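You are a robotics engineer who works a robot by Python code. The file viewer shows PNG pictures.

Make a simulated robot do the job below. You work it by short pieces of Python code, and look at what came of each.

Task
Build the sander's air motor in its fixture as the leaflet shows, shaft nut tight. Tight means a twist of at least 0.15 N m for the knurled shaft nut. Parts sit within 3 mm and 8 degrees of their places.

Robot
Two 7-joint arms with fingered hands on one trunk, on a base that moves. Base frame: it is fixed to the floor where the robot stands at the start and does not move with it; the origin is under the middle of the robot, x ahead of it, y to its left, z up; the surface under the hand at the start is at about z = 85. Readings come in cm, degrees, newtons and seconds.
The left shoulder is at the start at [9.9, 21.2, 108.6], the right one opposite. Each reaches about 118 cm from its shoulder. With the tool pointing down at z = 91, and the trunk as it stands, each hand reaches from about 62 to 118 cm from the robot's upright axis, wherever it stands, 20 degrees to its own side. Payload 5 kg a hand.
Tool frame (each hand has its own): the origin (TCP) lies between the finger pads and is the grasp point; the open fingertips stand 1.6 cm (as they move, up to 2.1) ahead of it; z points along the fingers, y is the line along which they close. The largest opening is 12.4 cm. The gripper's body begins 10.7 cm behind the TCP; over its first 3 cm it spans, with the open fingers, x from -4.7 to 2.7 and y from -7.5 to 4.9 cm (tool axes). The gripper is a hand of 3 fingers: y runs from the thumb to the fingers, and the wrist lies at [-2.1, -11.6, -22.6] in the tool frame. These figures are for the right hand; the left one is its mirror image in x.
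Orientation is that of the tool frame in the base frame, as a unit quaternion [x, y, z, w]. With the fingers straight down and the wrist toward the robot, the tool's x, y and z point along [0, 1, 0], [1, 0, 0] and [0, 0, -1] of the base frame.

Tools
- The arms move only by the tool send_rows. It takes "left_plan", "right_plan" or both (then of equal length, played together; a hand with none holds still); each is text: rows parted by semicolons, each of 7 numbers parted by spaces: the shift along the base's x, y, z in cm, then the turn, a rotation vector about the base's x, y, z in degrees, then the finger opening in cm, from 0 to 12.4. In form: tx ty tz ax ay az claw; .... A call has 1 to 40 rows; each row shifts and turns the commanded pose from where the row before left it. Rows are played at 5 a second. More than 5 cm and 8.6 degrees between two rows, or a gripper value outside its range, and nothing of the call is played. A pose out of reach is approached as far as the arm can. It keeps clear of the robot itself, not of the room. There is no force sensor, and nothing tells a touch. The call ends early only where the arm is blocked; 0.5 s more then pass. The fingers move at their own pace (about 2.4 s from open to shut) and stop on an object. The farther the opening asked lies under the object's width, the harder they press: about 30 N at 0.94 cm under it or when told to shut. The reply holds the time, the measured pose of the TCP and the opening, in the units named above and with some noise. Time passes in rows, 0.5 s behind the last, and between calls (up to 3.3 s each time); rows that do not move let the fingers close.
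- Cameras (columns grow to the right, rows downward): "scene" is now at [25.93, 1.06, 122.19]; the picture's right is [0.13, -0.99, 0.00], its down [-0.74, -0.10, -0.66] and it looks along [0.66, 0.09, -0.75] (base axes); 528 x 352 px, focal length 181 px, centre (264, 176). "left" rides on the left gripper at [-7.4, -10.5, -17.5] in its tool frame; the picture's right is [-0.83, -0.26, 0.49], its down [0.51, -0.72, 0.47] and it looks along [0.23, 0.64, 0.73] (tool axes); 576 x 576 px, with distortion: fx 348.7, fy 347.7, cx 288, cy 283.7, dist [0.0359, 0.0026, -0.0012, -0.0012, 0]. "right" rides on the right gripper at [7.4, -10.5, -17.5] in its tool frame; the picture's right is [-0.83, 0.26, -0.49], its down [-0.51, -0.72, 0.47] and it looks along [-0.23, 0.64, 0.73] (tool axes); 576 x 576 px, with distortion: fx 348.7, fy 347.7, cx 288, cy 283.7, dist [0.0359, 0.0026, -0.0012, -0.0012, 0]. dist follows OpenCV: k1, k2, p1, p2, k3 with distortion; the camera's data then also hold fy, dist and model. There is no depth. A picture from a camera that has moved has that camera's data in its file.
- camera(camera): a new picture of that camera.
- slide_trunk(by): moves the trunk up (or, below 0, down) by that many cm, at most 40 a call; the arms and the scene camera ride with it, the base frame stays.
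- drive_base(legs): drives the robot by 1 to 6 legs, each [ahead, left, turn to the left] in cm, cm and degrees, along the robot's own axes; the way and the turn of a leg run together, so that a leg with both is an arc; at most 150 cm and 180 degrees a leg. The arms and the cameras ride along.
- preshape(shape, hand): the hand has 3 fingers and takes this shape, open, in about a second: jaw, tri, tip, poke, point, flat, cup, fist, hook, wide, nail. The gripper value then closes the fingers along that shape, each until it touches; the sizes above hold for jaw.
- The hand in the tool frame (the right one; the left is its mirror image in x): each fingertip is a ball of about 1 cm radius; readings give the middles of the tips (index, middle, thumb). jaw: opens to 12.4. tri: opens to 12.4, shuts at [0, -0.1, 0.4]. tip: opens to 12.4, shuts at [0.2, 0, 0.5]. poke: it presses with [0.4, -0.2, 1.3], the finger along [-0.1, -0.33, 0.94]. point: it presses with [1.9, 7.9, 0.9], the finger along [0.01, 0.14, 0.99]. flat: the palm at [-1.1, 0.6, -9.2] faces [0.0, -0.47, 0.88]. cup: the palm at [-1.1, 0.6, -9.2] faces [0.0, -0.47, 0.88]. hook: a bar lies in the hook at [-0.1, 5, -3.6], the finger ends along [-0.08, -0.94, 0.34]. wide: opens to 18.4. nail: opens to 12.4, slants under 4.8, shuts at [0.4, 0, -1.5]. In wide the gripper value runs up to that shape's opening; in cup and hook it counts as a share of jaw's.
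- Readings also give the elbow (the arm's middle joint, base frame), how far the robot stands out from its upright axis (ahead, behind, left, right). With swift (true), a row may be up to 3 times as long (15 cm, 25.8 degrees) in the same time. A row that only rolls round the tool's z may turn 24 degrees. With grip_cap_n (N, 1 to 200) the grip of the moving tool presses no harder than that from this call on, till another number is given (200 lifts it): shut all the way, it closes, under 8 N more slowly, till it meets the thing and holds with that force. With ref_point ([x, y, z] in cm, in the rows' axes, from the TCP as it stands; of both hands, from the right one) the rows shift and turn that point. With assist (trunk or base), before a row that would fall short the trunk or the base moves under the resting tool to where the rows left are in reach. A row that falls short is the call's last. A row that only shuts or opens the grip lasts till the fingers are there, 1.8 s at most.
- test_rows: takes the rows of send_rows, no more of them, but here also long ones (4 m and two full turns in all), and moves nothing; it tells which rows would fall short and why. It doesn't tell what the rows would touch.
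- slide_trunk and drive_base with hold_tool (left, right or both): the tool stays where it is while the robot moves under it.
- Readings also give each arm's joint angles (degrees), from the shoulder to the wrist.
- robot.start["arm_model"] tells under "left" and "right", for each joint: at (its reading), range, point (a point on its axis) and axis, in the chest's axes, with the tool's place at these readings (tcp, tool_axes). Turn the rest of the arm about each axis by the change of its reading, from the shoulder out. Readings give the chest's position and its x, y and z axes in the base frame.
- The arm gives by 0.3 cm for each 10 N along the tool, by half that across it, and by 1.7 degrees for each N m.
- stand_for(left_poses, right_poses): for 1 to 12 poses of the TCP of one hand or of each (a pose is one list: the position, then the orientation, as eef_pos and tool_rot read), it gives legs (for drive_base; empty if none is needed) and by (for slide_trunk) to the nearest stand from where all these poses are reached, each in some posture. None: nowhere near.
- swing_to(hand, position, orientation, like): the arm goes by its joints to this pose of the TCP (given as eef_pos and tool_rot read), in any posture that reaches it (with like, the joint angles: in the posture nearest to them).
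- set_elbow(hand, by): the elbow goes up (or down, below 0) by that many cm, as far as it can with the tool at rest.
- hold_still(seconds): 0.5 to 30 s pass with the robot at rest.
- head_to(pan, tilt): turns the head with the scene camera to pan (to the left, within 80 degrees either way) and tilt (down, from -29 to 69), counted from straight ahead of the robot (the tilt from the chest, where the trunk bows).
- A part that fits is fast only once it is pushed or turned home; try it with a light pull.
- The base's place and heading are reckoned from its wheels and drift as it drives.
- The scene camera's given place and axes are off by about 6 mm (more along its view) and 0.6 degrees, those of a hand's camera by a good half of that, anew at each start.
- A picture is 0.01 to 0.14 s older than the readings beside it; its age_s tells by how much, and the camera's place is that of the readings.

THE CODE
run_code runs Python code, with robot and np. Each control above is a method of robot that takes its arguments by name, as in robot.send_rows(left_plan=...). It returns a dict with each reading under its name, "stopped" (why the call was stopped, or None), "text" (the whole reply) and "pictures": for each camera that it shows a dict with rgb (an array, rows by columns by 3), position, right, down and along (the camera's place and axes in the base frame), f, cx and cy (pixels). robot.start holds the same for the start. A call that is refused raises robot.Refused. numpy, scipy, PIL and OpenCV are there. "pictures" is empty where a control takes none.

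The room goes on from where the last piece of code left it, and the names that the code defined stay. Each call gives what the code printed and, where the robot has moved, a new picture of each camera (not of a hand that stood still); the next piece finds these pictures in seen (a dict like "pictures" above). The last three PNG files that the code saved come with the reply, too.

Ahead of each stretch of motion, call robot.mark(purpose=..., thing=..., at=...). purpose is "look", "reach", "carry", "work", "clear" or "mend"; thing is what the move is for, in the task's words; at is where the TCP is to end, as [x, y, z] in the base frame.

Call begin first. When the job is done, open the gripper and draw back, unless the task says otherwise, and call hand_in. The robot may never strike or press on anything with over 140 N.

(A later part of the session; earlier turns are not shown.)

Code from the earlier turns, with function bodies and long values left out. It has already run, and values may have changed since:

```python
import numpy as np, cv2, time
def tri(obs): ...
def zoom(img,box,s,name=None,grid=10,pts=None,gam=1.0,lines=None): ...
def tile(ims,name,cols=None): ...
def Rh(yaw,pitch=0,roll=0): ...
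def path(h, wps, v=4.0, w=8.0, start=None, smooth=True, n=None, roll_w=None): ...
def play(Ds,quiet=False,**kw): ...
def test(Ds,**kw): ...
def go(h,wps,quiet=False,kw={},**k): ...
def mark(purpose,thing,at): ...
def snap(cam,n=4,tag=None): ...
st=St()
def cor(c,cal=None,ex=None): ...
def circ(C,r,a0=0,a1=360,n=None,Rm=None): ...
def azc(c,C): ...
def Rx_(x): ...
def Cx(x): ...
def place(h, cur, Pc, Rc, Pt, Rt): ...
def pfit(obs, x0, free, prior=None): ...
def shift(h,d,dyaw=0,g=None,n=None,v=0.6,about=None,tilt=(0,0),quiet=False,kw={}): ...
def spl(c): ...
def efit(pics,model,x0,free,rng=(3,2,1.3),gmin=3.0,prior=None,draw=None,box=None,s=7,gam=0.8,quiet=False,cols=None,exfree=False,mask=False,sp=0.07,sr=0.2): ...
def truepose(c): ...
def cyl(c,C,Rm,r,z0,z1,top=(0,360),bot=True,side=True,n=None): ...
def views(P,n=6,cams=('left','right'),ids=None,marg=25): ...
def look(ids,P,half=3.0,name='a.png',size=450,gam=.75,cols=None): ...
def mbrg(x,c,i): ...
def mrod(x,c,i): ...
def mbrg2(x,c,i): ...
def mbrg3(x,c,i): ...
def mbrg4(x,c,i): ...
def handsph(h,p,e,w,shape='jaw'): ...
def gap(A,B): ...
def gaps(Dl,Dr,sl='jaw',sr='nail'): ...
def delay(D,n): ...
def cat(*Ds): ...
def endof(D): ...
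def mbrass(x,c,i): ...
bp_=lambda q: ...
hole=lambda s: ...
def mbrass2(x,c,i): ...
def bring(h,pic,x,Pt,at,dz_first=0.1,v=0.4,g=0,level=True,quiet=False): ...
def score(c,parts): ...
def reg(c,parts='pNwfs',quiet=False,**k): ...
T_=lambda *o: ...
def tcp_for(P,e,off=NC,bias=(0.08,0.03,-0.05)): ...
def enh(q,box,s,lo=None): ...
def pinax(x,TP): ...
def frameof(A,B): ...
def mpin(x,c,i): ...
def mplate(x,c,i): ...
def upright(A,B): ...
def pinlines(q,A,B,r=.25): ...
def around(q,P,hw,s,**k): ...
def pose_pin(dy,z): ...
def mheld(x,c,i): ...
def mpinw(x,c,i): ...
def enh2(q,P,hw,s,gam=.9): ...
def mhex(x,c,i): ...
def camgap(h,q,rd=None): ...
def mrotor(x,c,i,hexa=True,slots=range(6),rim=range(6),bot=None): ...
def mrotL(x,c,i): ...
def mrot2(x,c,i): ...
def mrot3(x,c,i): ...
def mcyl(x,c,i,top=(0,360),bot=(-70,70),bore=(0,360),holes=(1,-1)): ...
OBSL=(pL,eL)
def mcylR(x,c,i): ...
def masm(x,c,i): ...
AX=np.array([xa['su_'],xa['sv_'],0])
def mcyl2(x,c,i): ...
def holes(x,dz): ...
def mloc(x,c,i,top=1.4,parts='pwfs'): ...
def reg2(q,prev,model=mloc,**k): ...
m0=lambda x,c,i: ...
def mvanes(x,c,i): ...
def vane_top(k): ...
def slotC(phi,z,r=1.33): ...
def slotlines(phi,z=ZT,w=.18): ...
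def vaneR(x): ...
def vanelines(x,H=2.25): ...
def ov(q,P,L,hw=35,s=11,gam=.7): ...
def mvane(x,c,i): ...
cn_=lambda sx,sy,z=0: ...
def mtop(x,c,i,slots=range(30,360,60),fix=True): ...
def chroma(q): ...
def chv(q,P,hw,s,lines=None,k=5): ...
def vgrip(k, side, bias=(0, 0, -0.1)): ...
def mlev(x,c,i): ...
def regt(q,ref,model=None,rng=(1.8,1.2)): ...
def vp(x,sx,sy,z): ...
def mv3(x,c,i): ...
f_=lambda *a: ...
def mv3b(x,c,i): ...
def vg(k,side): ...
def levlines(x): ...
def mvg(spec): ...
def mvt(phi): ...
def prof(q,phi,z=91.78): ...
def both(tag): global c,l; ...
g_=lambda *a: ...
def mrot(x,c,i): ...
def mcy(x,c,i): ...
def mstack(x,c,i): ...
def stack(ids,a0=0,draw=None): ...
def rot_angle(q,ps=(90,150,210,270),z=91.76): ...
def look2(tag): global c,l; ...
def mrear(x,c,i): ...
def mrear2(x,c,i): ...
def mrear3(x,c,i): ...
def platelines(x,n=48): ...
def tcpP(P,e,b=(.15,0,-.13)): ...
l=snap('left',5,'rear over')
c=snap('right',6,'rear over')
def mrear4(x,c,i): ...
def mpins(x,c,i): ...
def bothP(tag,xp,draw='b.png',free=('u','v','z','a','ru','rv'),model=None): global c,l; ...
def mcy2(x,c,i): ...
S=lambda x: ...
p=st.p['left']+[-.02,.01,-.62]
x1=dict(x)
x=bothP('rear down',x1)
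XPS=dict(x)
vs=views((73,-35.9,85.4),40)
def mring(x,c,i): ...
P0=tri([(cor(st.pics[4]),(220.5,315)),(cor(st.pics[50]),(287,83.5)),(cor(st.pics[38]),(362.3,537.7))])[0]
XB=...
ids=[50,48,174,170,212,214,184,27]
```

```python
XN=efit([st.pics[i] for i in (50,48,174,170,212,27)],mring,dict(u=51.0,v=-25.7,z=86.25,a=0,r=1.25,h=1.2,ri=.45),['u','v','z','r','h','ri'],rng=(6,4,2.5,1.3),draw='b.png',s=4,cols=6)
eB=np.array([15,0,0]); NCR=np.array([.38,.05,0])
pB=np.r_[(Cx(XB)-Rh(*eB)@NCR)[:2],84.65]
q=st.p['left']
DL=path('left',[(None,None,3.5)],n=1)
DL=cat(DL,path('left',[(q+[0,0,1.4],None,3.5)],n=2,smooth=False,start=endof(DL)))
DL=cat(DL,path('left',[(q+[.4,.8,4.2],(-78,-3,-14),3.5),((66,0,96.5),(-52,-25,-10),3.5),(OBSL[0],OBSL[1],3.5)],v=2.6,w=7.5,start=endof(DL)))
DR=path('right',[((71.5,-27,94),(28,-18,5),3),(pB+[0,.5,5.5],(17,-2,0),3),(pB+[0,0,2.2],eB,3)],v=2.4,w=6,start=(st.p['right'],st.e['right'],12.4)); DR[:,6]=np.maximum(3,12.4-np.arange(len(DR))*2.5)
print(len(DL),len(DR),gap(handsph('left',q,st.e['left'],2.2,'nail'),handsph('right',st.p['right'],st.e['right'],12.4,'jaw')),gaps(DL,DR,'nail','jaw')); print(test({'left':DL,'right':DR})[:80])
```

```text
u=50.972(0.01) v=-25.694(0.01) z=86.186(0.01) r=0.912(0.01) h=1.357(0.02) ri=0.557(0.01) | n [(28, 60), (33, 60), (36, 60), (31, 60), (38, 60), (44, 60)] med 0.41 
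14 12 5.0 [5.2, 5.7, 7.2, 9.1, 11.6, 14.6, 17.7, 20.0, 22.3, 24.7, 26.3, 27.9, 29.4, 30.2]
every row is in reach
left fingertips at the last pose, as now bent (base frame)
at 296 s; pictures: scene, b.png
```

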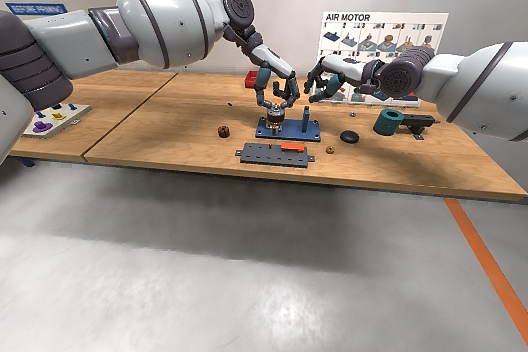

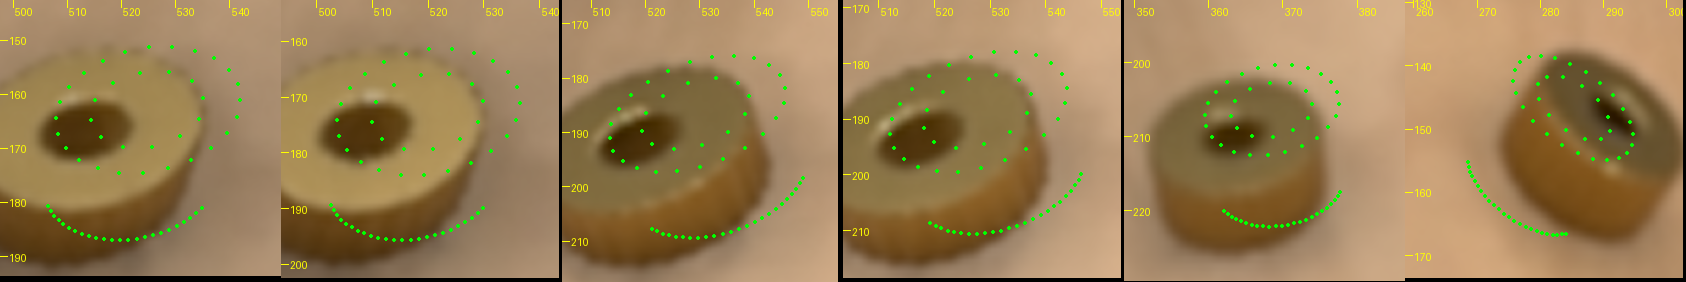

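```python
mark('reach','blue bearing',pB)
st.rd=robot.preshape(shape='nail',hand='right'); st.g['right']=12.4
DL=np.vstack([DL[:2],DL[1:]])
play({'left':DL,'right':DR})
l=snap('left',6,'plate on'); c=snap('right',5,'brg hover'); regt(l,st.pics[114],mcy2); REFL=l
xp=efit([l],lambda x,c,i:[circ(Cx(x),x['r'],n=60,Rm=Rx_(x)),circ(Cx(x)+Rx_(x)[:,2]*x['hb'],x['rb'],n=36,Rm=Rx_(x)),circ(Cx(x)+Rx_(x)[:,2]*x['hb'],x['rk'],n=30,Rm=Rx_(x))],dict(XPS,ru=0,rv=0,z=92.38),['u','v','ru','rv','hb'])
x=efit([c],mring,XB,['u','v'],rng=(6,4,2.5,1.3),draw='b.png',s=6)
tp,tR=truepose(c); print(tp-c['cp'],'brg in tool',tR.T@(Cx(x)-tp))
tile([around(l,AX+[0,0,92],65,5.5,gam=.7),around(c,Cx(XB),70,5,gam=.7)],'a.png')
```

```text
t 299.8 chest [-5.92, -15.36, 110.43]
left cmd [68.42  2.71 94.65] [-39.71 -34.41  -8.87] g3.50 | dp [ 0.2  -0.06 -0.21] dr [ 0.09 -0.07 -0.02] w 3.41 q [125.4, 57.5, -93.2, 98.4, 111.1, -15.8, -15.5] tips [[-0.35, 2.82, -1.43], [1.3, -0.31, -5.73], [-0.34, -2.9, -1.65]]
right cmd [ 73.79 -36.72  86.85] [15.  0.  0.] g3.00 | dp [ 0.03  0.04 -0.22] dr [0.   0.   0.08] w 2.99 q [132.4, 46.3, -99.9, 84.7, 77.7, -51.8, 29.4] tips [[0.42, 2.52, -1.42], [-1.21, -0.38, -5.68], [0.37, -2.64, -1.71]]
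216 left true-cmd [ 0.16 -0.08 -0.26] [-0.12 -0.14  0.03] trk med 0.62
u=61.020(0.01) v=-8.137(0.01) ru=-0.318(0.12) rv=-0.226(0.13) hb=0.495(0.01) | n [(117, 126)] med 0.18 
u=73.698(0.01) v=-36.323(0.01) | n [(48, 60)] med 0.19 
[-0.05 -0.13 -0.23] brg in tool [0.53 0.1  0.98]
at 300 s; pictures: scene, right, left, b.png, a.png
```

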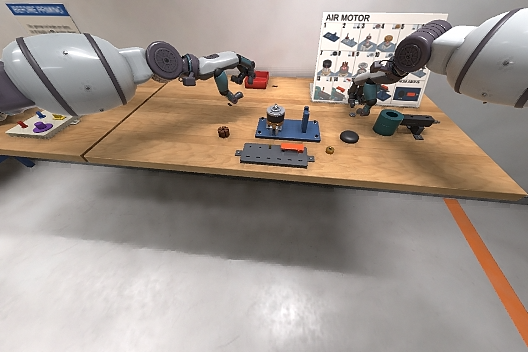

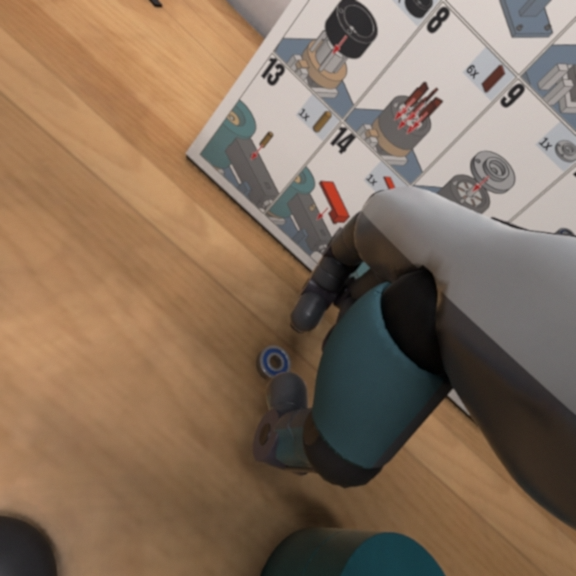

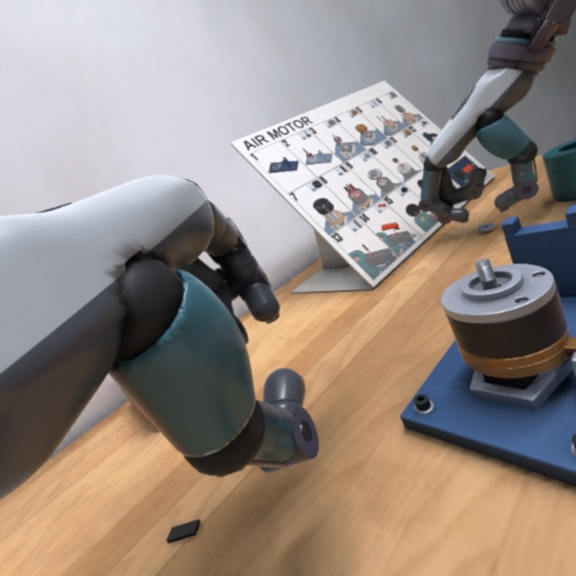

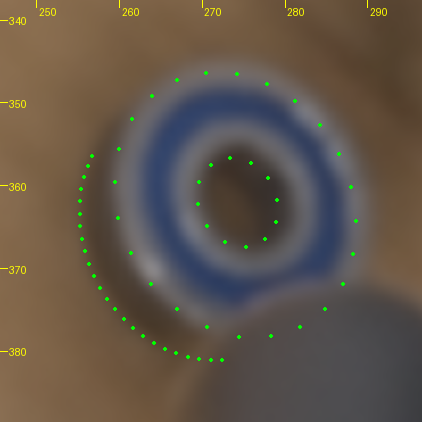

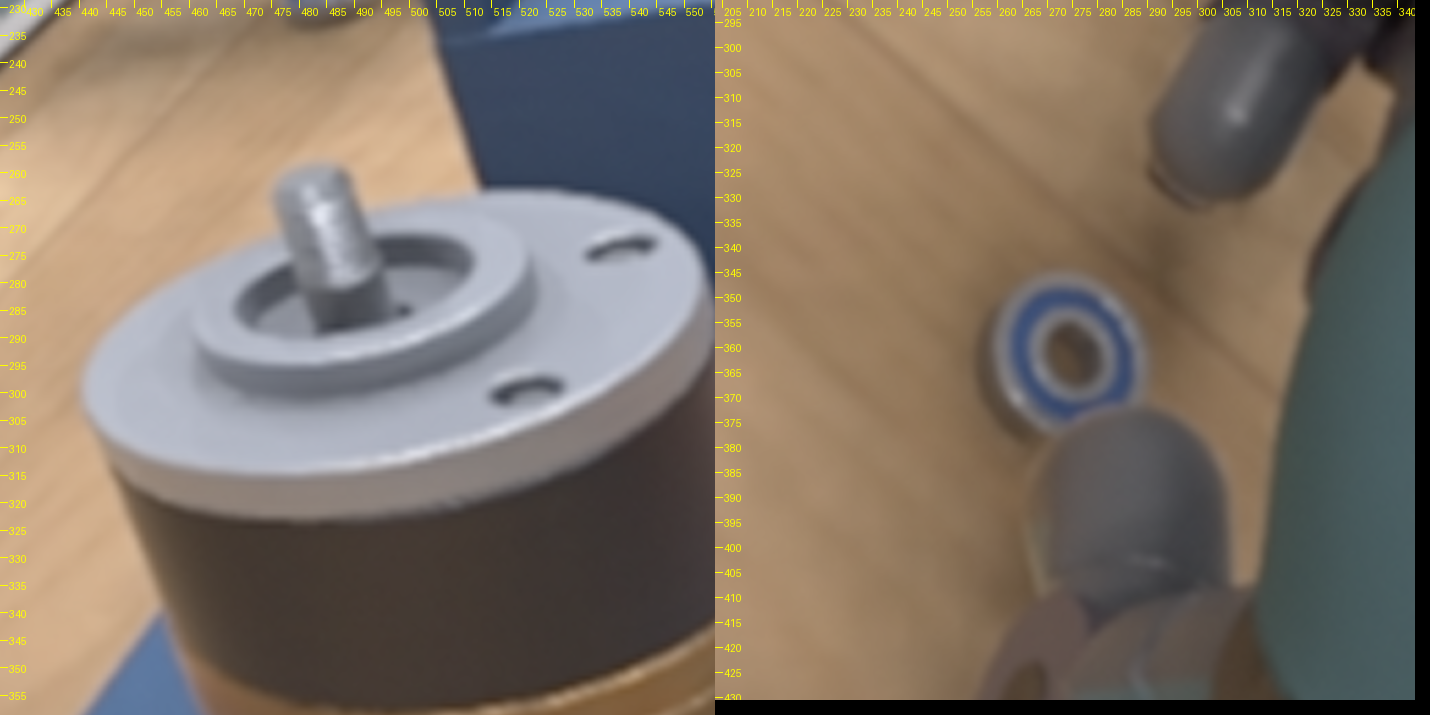

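```python
def mblue(x,c,i):
    C=Cx(x);Rm=Rx_(x);a0,a1=x['arc'][i]
    return [circ(C,x['r'],a0,a1,24,Rm),circ(C,x['ri'],n=14,Rm=Rm),circ(C,x['r2'],a0,a1,20,Rm),circ(C,x['r3'],n=18,Rm=Rm)]
x=efit([c],mblue,dict(x,r=1.08,ri=.42,r2=.9,r3=.6,arc=[(-110,150)]),['u','v','r','ri','r2','r3'],rng=(1.6,1.1),draw='b.png',s=6)
XB.update({k:x[k] for k in ('r','ri','r2','r3')})
pt=tR.T@(Cx(x)-tp); print(pt); d=Rh(*eB)@[pt[0]-.03-.39,pt[1]+.05-.08,0]
p=st.p['right']+d
go('right',[(p+[0,0,-.7],None,3),(np.r_[p[:2],84.72],None,3)],v=.55,smooth=False)
c=snap('right',5,'brg at'); l=snap('left',6,'brg at'); regt(l,REFL,mcy2)
tp,tR=truepose(c); print(tp-c['cp'])
tile([around(c,Cx(XB),50,7,gam=.7),around(l,Cx(XB)+[0,0,1],40,8.7,gam=.7)],'a.png')
```

```text
u=73.764(0.01) v=-36.348(0.00) r=1.076(0.01) ri=0.410(0.01) r2=0.872(0.01) r3=0.616(0.01) | n [(75, 76)] med 0.13 
[0.49 0.15 0.98]
t 300.9 chest [-5.9, -15.36, 110.43]
right cmd [ 73.9  -36.63  84.72] [15.  0.  0.] g3.00 | dp [-0.02  0.13 -0.22] dr [-0.08  0.08  0.08] w 2.98 q [130.6, 46.0, -99.9, 84.5, 76.3, -50.5, 30.0] tips [[0.45, 2.5, -1.56], [-1.21, -0.38, -5.68], [0.37, -2.64, -1.71]]
219 left true-cmd [ 0.19 -0.09 -0.3 ] [-0.09 -0.17  0.04] trk med 0.08
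[-0.06 -0.07 -0.23]
at 301 s; pictures: scene, right, b.png, a.png
```

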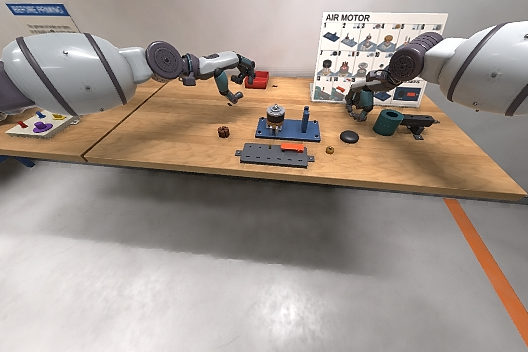

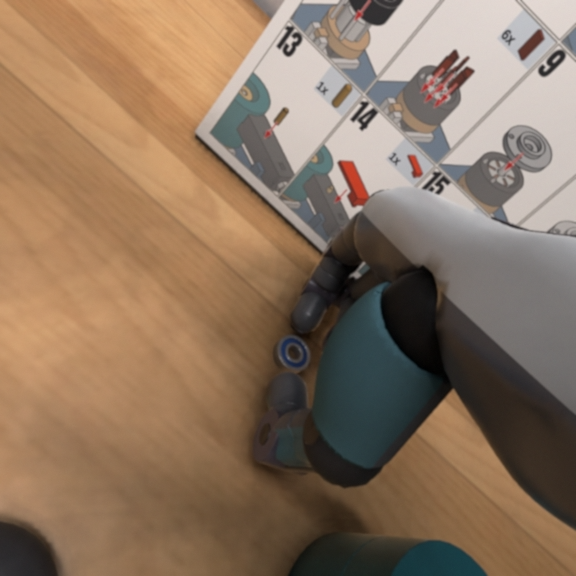

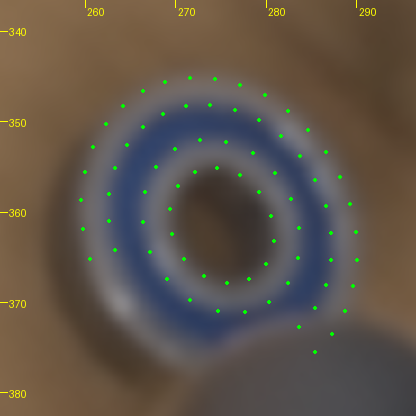

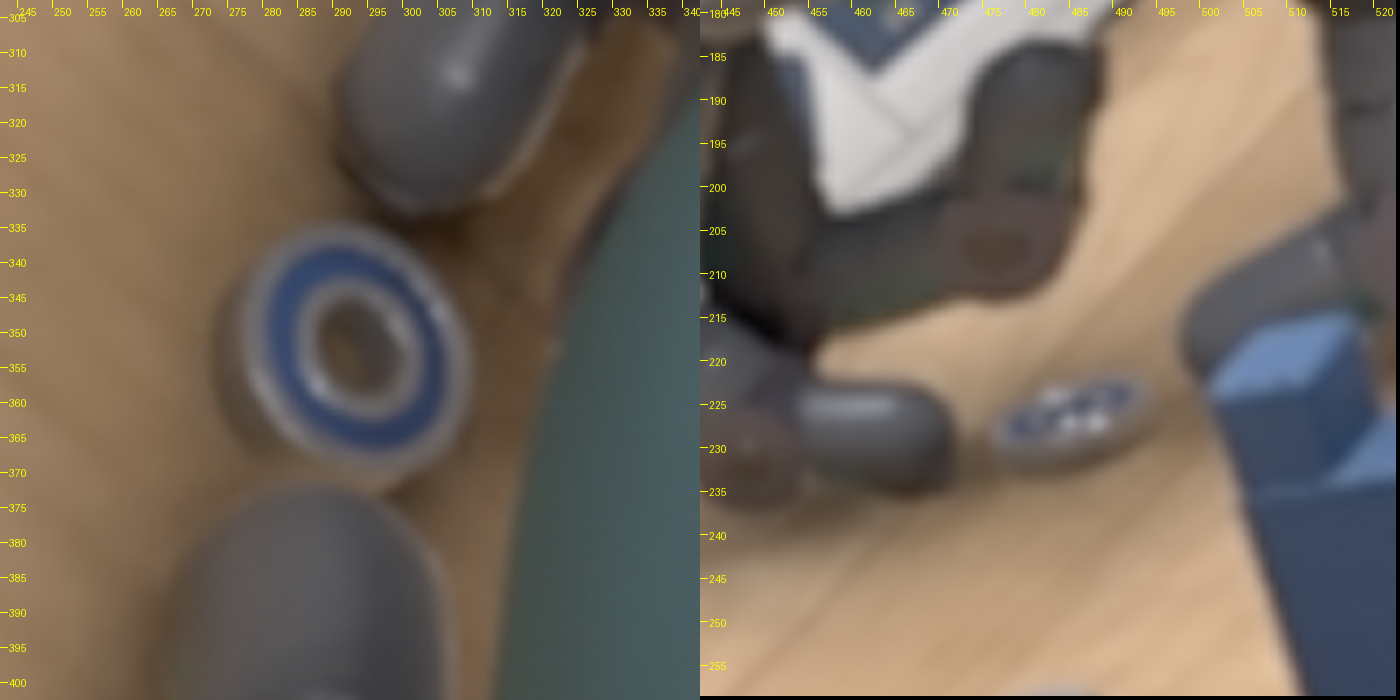

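```python
import inspect
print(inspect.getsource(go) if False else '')
import types
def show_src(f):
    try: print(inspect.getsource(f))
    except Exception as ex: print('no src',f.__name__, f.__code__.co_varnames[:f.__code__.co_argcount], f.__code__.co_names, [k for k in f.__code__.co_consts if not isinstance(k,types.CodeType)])
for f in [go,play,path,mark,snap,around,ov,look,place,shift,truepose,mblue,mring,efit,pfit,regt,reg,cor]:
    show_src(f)
print(st.pics[218].keys())
a=around(cor(st.pics[218]),(73.75,-36.35,85.4),70,6)
print(type(a))
```

```text
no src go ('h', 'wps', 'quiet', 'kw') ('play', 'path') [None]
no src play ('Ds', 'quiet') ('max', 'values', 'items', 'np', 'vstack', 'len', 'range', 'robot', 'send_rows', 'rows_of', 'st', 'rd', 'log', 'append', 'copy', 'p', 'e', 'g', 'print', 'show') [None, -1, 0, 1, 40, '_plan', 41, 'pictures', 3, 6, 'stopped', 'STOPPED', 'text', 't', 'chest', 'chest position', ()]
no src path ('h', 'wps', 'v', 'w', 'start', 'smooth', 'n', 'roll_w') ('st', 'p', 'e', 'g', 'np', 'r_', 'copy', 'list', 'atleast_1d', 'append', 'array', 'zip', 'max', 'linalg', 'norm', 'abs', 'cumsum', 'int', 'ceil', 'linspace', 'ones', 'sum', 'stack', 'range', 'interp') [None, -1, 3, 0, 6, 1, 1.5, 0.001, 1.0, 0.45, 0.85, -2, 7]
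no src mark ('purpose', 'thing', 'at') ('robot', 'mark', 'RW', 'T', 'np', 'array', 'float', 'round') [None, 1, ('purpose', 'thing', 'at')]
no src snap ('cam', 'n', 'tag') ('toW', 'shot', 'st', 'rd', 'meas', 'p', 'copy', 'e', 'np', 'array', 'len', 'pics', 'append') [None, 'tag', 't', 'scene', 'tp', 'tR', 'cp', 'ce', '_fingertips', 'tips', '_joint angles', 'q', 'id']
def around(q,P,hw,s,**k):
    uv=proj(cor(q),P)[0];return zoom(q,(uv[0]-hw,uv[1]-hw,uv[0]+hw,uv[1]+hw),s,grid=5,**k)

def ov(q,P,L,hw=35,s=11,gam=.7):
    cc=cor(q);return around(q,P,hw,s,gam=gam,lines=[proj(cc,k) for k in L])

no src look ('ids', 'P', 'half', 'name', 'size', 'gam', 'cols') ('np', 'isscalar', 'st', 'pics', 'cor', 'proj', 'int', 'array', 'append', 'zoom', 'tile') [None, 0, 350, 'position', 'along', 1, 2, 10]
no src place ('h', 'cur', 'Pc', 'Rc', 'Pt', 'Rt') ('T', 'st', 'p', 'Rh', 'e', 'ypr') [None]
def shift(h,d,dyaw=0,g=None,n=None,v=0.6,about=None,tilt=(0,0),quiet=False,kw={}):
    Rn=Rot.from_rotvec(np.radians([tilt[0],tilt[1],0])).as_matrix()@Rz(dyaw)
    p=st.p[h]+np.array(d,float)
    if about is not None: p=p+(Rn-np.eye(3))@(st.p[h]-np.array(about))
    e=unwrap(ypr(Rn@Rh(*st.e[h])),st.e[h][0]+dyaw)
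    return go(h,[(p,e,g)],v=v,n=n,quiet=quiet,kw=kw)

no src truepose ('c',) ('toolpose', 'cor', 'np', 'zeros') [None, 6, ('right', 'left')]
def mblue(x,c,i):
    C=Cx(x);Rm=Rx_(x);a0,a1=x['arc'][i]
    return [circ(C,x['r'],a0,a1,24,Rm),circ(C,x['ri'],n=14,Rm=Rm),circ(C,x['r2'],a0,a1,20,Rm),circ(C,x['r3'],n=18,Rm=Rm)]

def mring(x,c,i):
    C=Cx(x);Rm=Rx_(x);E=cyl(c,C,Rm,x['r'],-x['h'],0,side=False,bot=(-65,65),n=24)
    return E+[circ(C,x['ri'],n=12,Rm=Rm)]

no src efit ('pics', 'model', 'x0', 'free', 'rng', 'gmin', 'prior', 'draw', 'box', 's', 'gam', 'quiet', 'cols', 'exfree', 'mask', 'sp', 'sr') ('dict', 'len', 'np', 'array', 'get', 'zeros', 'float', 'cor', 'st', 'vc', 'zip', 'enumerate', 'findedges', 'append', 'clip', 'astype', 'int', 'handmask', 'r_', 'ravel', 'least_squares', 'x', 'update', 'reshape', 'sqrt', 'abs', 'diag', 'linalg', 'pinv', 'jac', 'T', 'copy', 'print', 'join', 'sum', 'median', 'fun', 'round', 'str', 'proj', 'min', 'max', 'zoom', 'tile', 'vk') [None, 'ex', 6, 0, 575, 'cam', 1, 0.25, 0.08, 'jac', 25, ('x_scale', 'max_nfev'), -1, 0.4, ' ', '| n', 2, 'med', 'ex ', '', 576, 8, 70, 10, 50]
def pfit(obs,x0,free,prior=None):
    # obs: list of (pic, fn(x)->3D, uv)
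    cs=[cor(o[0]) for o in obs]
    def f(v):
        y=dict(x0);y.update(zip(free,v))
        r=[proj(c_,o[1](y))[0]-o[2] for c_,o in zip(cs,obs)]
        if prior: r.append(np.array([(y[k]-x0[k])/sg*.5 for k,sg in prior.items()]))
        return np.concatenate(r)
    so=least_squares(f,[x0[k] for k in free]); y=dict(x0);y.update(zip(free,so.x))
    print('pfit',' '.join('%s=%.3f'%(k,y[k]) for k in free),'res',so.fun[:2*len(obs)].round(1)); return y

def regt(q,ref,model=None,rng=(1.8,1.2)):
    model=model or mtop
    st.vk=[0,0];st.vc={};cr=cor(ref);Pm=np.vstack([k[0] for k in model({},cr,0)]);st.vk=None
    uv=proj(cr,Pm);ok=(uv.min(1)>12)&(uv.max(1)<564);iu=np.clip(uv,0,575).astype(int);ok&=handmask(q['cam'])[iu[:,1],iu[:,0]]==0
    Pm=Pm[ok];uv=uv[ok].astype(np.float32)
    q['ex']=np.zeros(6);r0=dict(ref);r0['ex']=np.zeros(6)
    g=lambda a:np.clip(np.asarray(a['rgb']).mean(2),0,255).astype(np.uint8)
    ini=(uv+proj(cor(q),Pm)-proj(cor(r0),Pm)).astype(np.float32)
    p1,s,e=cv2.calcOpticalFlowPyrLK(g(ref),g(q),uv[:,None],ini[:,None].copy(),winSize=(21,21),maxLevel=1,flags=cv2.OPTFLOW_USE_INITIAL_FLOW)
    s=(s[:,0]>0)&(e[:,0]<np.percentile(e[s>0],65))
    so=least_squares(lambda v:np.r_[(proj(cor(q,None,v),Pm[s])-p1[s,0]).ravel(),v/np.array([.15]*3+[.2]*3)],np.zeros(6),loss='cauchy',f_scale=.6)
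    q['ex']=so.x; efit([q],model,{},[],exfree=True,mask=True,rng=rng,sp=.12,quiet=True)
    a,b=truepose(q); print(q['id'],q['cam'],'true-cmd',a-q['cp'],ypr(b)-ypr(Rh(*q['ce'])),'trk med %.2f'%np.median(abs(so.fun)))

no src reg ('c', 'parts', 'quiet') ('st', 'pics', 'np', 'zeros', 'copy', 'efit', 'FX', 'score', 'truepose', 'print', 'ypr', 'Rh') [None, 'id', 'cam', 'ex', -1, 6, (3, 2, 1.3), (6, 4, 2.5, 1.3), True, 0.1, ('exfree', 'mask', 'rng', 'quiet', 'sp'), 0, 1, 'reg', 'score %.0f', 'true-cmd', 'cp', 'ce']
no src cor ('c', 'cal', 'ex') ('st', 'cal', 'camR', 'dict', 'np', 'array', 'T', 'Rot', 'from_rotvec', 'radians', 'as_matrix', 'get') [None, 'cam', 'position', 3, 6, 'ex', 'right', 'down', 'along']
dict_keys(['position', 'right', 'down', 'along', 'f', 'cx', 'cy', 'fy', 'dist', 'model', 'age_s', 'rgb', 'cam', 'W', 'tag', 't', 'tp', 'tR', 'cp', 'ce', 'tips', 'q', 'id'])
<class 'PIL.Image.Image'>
at 301 s; pictures: none, as the robot has not moved
```

```python
a=around(st.pics[218],(73.75,-36.35,85.4),90,5)
b=zoom(st.pics[218],(0,0,576,576),1.5,grid=50)
tile([a,b],'a.png')
```

```text
at 301 s; pictures: a.png
```

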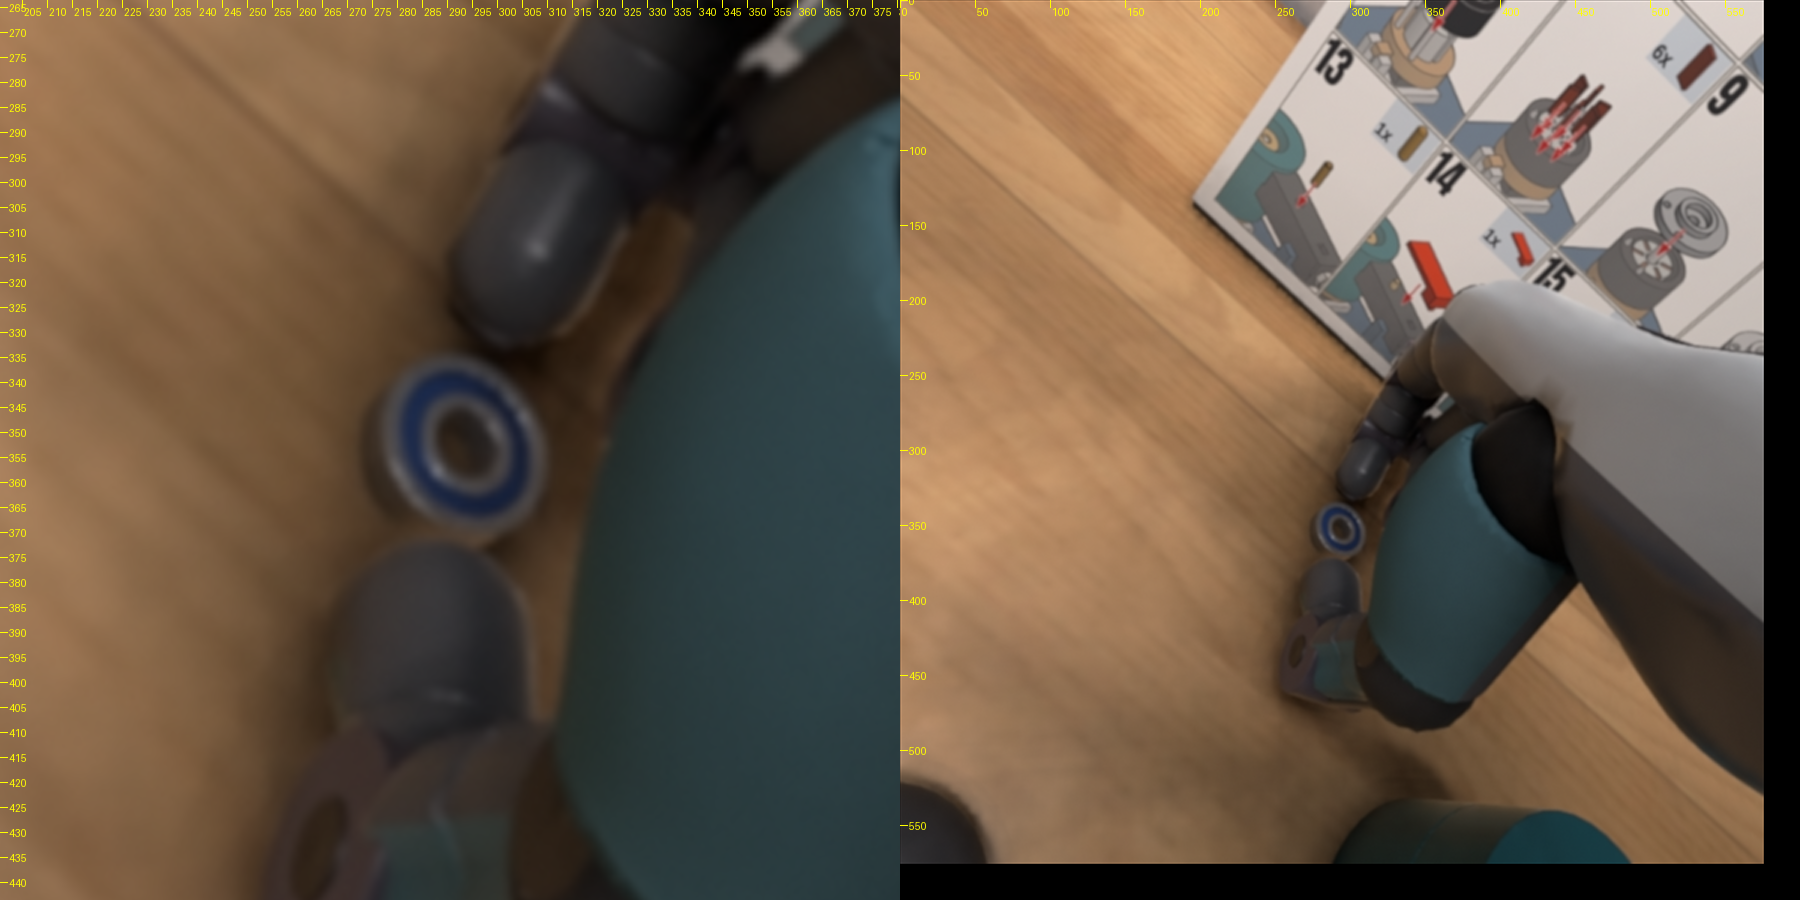

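```python
mark('reach','blue bearing',st.p['right'])
go('right',[(st.p['right'],st.e['right'],0)],n=1,kw=dict(grip_cap_n=5))
c=snap('right',4,'blue shut')
print(c['id'],c['tips'])
a=around(c,(73.75,-36.35,85.4),60,7)
b=around(st.pics[218],(73.75,-36.35,85.4),60,7)
tile([b,a],'a.png')
```

```text
t 302.5 chest [-5.93, -15.36, 110.43]
right cmd [ 73.9  -36.63  84.72] [15.  0.  0.] g0.00 | dp [ 0.    0.15 -0.03] dr [0.   0.   0.08] w 1.48 q [130.7, 46.0, -99.9, 84.5, 76.3, -50.6, 30.0] tips [[0.59, 1.51, -1.43], [-1.2, -0.58, -6.4], [0.29, -2.13, -1.64]]
220 [[ 0.59  1.51 -1.43]
 [-1.2  -0.58 -6.4 ]
 [ 0.29 -2.13 -1.64]]
at 302 s; pictures: scene, right, a.png
```

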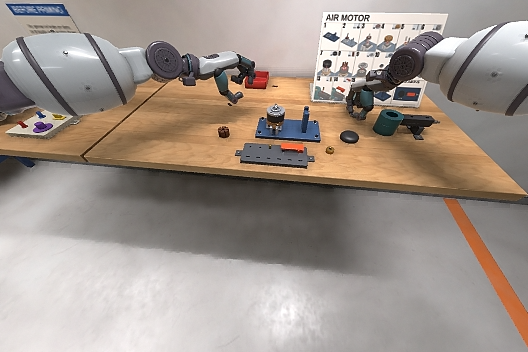

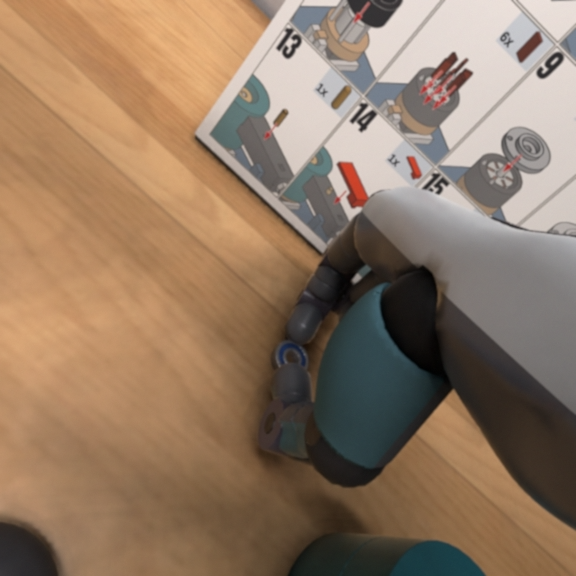

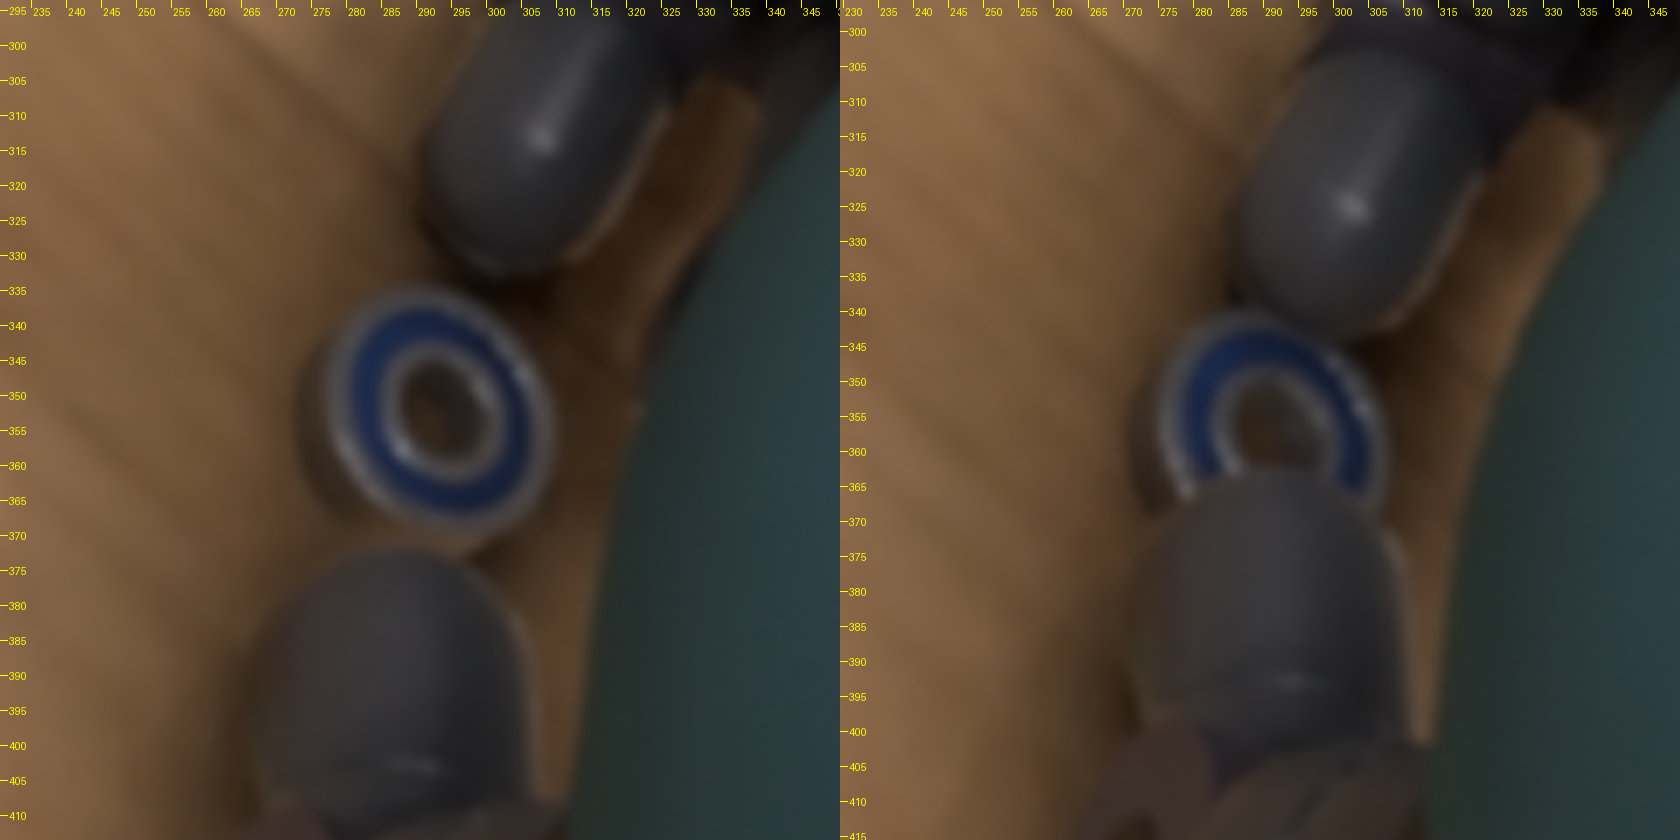

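```python
mark('carry','blue bearing',(61.2,-8.3,95.5))
go('right',[(st.p['right']+[0,0,3.2],st.e['right'],0)],n=4,smooth=False)
c=snap('right',4,'blue lifted'); l=snap('left',4,'blue lifted')
print(c['id'],c['tips'])
P=st.p['right']+[-.15,.28,.7]
a=around(c,P,50,8)
b=around(l,P,50,8)
tile([a,b],'a.png')
```

```text
t 303.7 chest [-5.92, -15.36, 110.43]
right cmd [ 73.9  -36.63  87.92] [15.  0.  0.] g0.00 | dp [-0.02 -0.06 -0.23] dr [0.   0.   0.08] w 1.42 q [132.1, 46.3, -98.3, 84.6, 77.7, -53.1, 29.0] tips [[0.59, 1.51, -1.43], [-1.19, -0.47, -6.74], [0.29, -2.13, -1.64]]
221 [[ 0.59  1.51 -1.43]
 [-1.19 -0.47 -6.74]
 [ 0.29 -2.13 -1.64]]
at 304 s; pictures: scene, right, a.png
```

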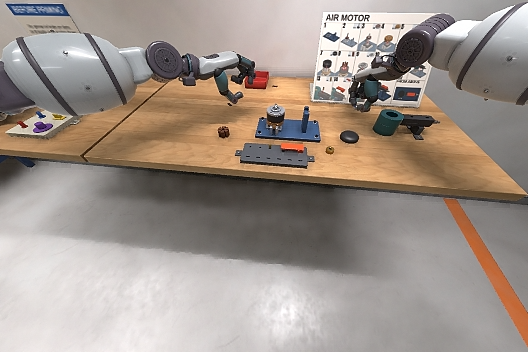

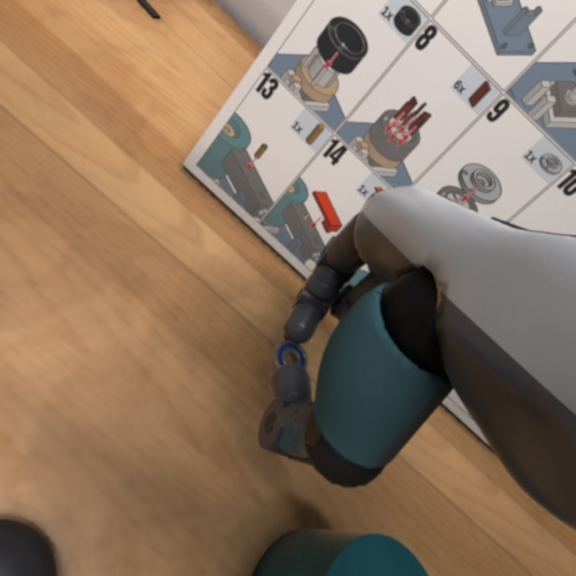

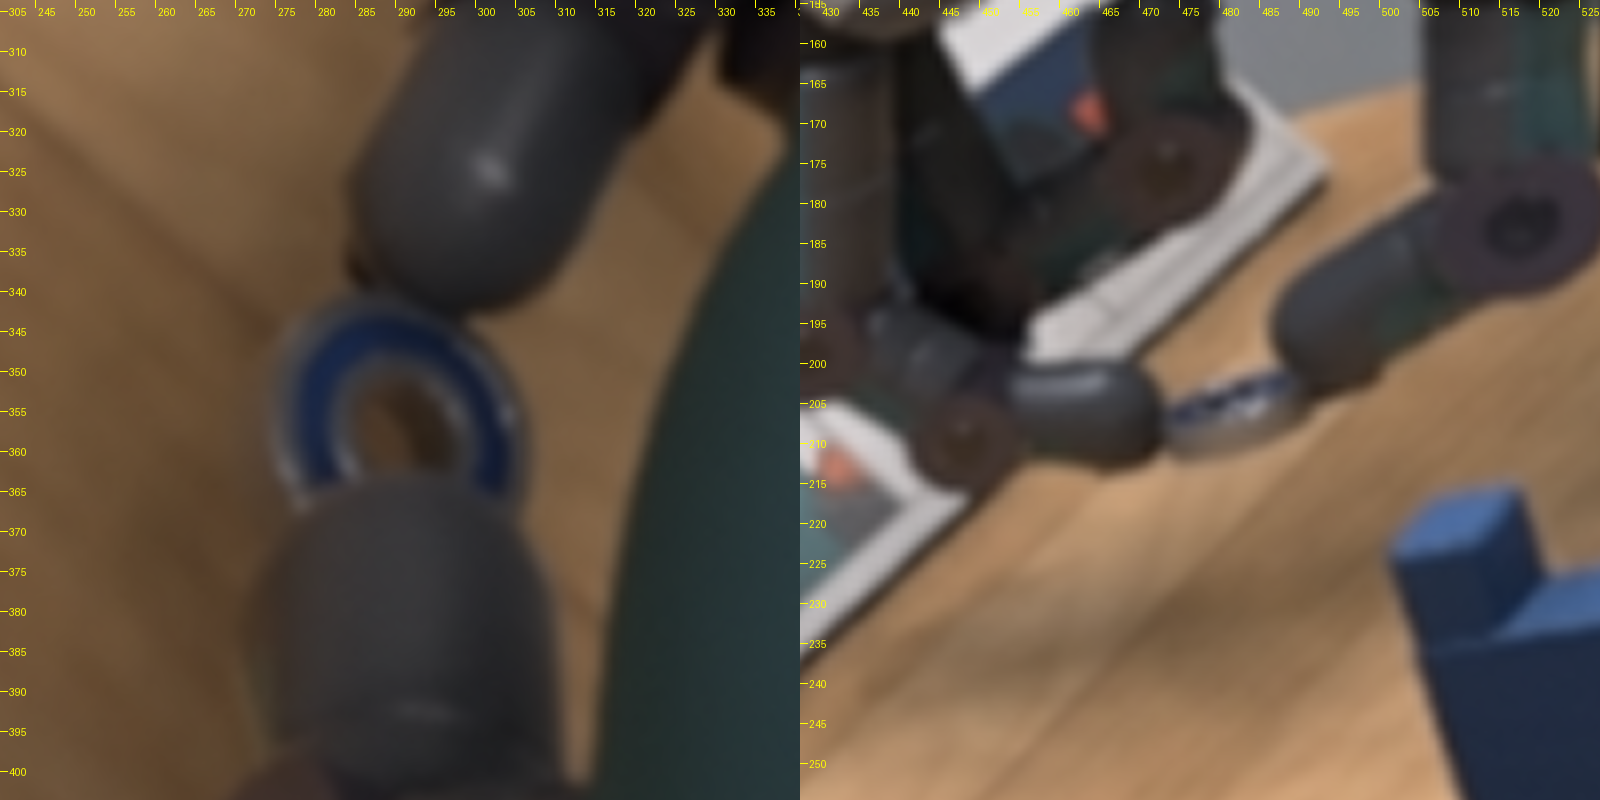

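```python
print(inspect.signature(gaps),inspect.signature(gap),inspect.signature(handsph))
D=path('right',[((71,-30,94.5),(15,0,0),0),((64,-14,96.2),(15,0,0),0),((61.35,-8.25,95.4),(15,0,0),0)],v=3.5)
print(np.round(D,2))
Dl=np.tile(np.r_[st.p['left'],st.e['left'],st.g['left']],(len(D),1))
print(gaps(Dl,D,'nail','nail'))
test({'right':D})
```

```text
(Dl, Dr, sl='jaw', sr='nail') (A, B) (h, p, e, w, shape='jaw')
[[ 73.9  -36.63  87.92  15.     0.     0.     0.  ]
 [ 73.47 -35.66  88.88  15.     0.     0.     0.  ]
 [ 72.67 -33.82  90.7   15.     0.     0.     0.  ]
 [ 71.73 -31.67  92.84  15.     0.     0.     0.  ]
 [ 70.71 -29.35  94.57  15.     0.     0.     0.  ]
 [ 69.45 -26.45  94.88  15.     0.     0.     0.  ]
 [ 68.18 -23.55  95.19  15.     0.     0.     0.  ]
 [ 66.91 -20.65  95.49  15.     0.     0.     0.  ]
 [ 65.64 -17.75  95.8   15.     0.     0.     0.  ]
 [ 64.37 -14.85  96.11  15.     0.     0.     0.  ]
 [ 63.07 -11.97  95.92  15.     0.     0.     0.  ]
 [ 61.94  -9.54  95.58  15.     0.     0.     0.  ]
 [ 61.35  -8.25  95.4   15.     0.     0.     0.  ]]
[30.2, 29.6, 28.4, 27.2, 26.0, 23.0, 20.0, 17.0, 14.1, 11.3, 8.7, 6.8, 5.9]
at 304 s; pictures: scene
```

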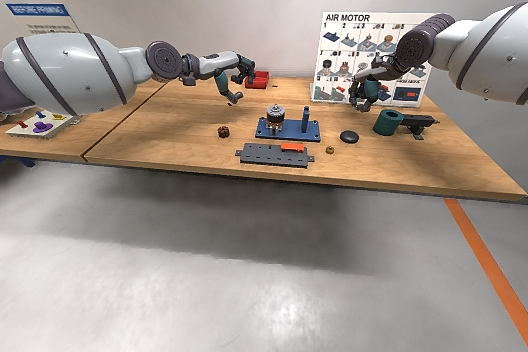

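```python
play({'right':D})
c=snap('right',4,'blue hover'); l=snap('left',4,'blue hover')
print(c['id'],l['id'],c['tips'])
regt(l,REFL,mcy2)
P=np.array([61.02,-8.03,95.0])
a=around(c,P,55,8)
b=around(l,P,55,8)
tile([a,b],'a.png')
```

```text
t 306.6 chest [-5.75, -15.37, 109.69]
right cmd [61.35 -8.25 95.4 ] [15.  0.  0.] g0.00 | dp [-0.02  0.01 -0.19] dr [-0.08 -0.08 -0.03] w 1.39 q [140.8, 29.1, -97.4, 101.5, 69.9, -68.3, 63.3] tips [[0.59, 1.51, -1.43], [-1.19, -0.47, -6.74], [0.42, -2.12, -1.71]]
223 224 [[ 0.59  1.51 -1.43]
 [-1.19 -0.47 -6.74]
 [ 0.42 -2.12 -1.71]]
224 left true-cmd [ 0.17 -0.04 -0.24] [-0.08 -0.18  0.03] trk med 0.42
at 307 s; pictures: scene, right, a.png
```

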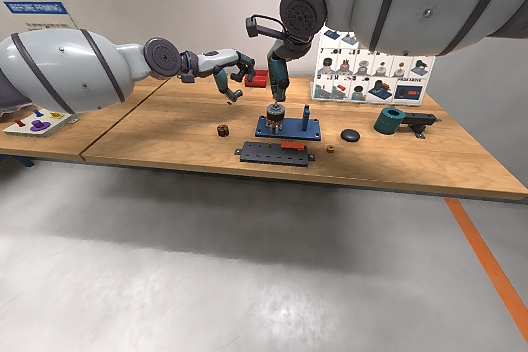

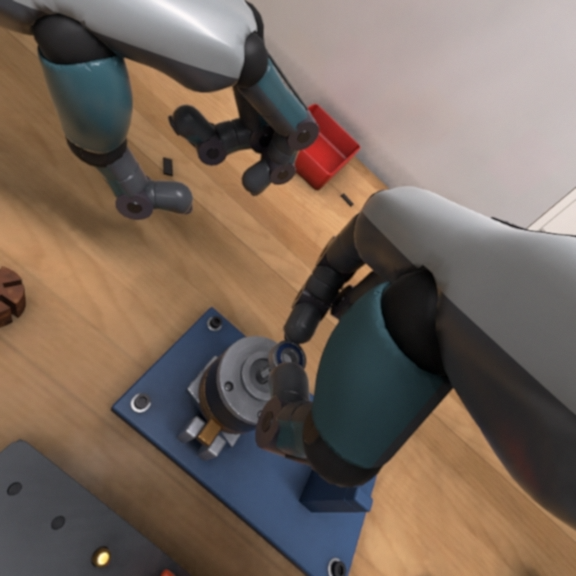

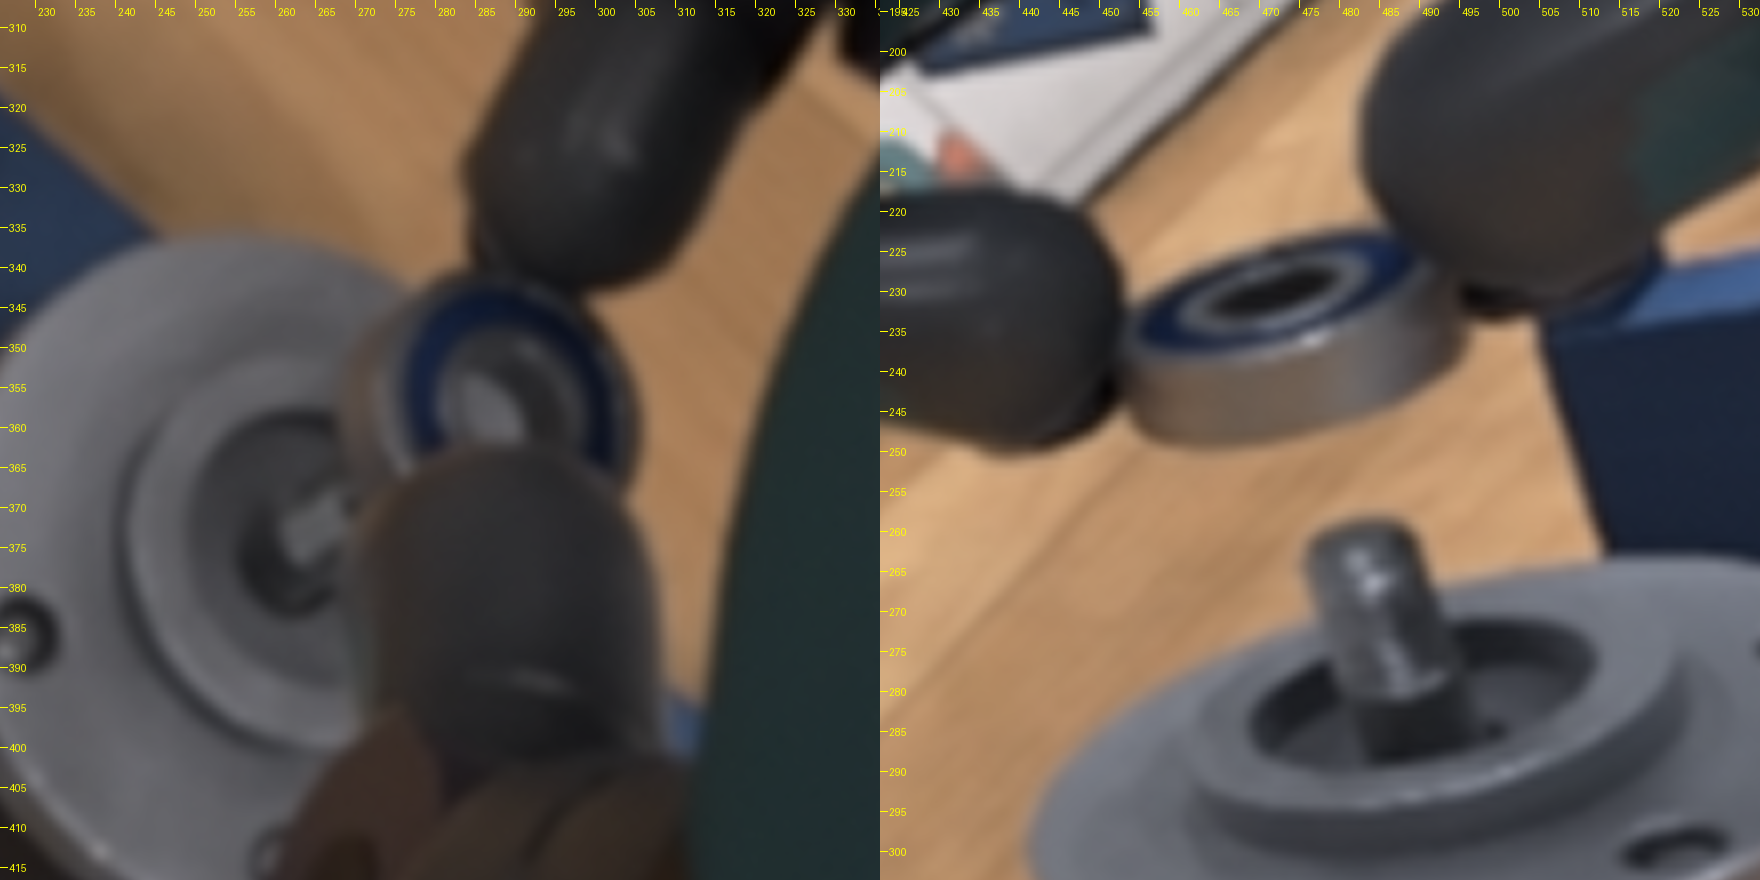

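```python
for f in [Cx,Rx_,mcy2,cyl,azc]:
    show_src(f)
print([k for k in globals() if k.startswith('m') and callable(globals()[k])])
reg(c,'pNwfs')
```

```text
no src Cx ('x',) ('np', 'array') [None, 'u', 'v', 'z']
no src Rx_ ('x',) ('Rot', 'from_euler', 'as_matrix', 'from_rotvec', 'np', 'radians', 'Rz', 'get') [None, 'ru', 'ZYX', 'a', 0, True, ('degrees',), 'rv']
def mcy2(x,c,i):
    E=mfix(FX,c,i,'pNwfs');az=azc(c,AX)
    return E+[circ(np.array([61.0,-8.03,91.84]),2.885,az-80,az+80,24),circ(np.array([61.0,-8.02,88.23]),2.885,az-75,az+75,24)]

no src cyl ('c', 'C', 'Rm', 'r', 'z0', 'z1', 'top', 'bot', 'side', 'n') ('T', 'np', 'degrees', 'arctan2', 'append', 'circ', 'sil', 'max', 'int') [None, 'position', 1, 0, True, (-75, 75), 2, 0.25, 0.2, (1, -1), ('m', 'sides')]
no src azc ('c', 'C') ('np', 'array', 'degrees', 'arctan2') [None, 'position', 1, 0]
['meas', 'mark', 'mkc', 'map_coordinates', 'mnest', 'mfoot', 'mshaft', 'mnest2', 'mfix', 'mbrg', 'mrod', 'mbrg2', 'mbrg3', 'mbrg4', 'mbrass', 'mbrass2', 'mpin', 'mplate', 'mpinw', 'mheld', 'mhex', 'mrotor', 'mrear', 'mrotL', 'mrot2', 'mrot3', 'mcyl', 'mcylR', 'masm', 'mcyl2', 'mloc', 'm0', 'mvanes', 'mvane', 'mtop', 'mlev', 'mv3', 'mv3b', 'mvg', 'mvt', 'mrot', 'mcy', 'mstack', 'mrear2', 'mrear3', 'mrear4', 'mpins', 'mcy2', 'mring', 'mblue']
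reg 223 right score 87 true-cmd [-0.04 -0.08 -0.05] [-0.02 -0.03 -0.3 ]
at 307 s; pictures: none, as the robot has not moved
```

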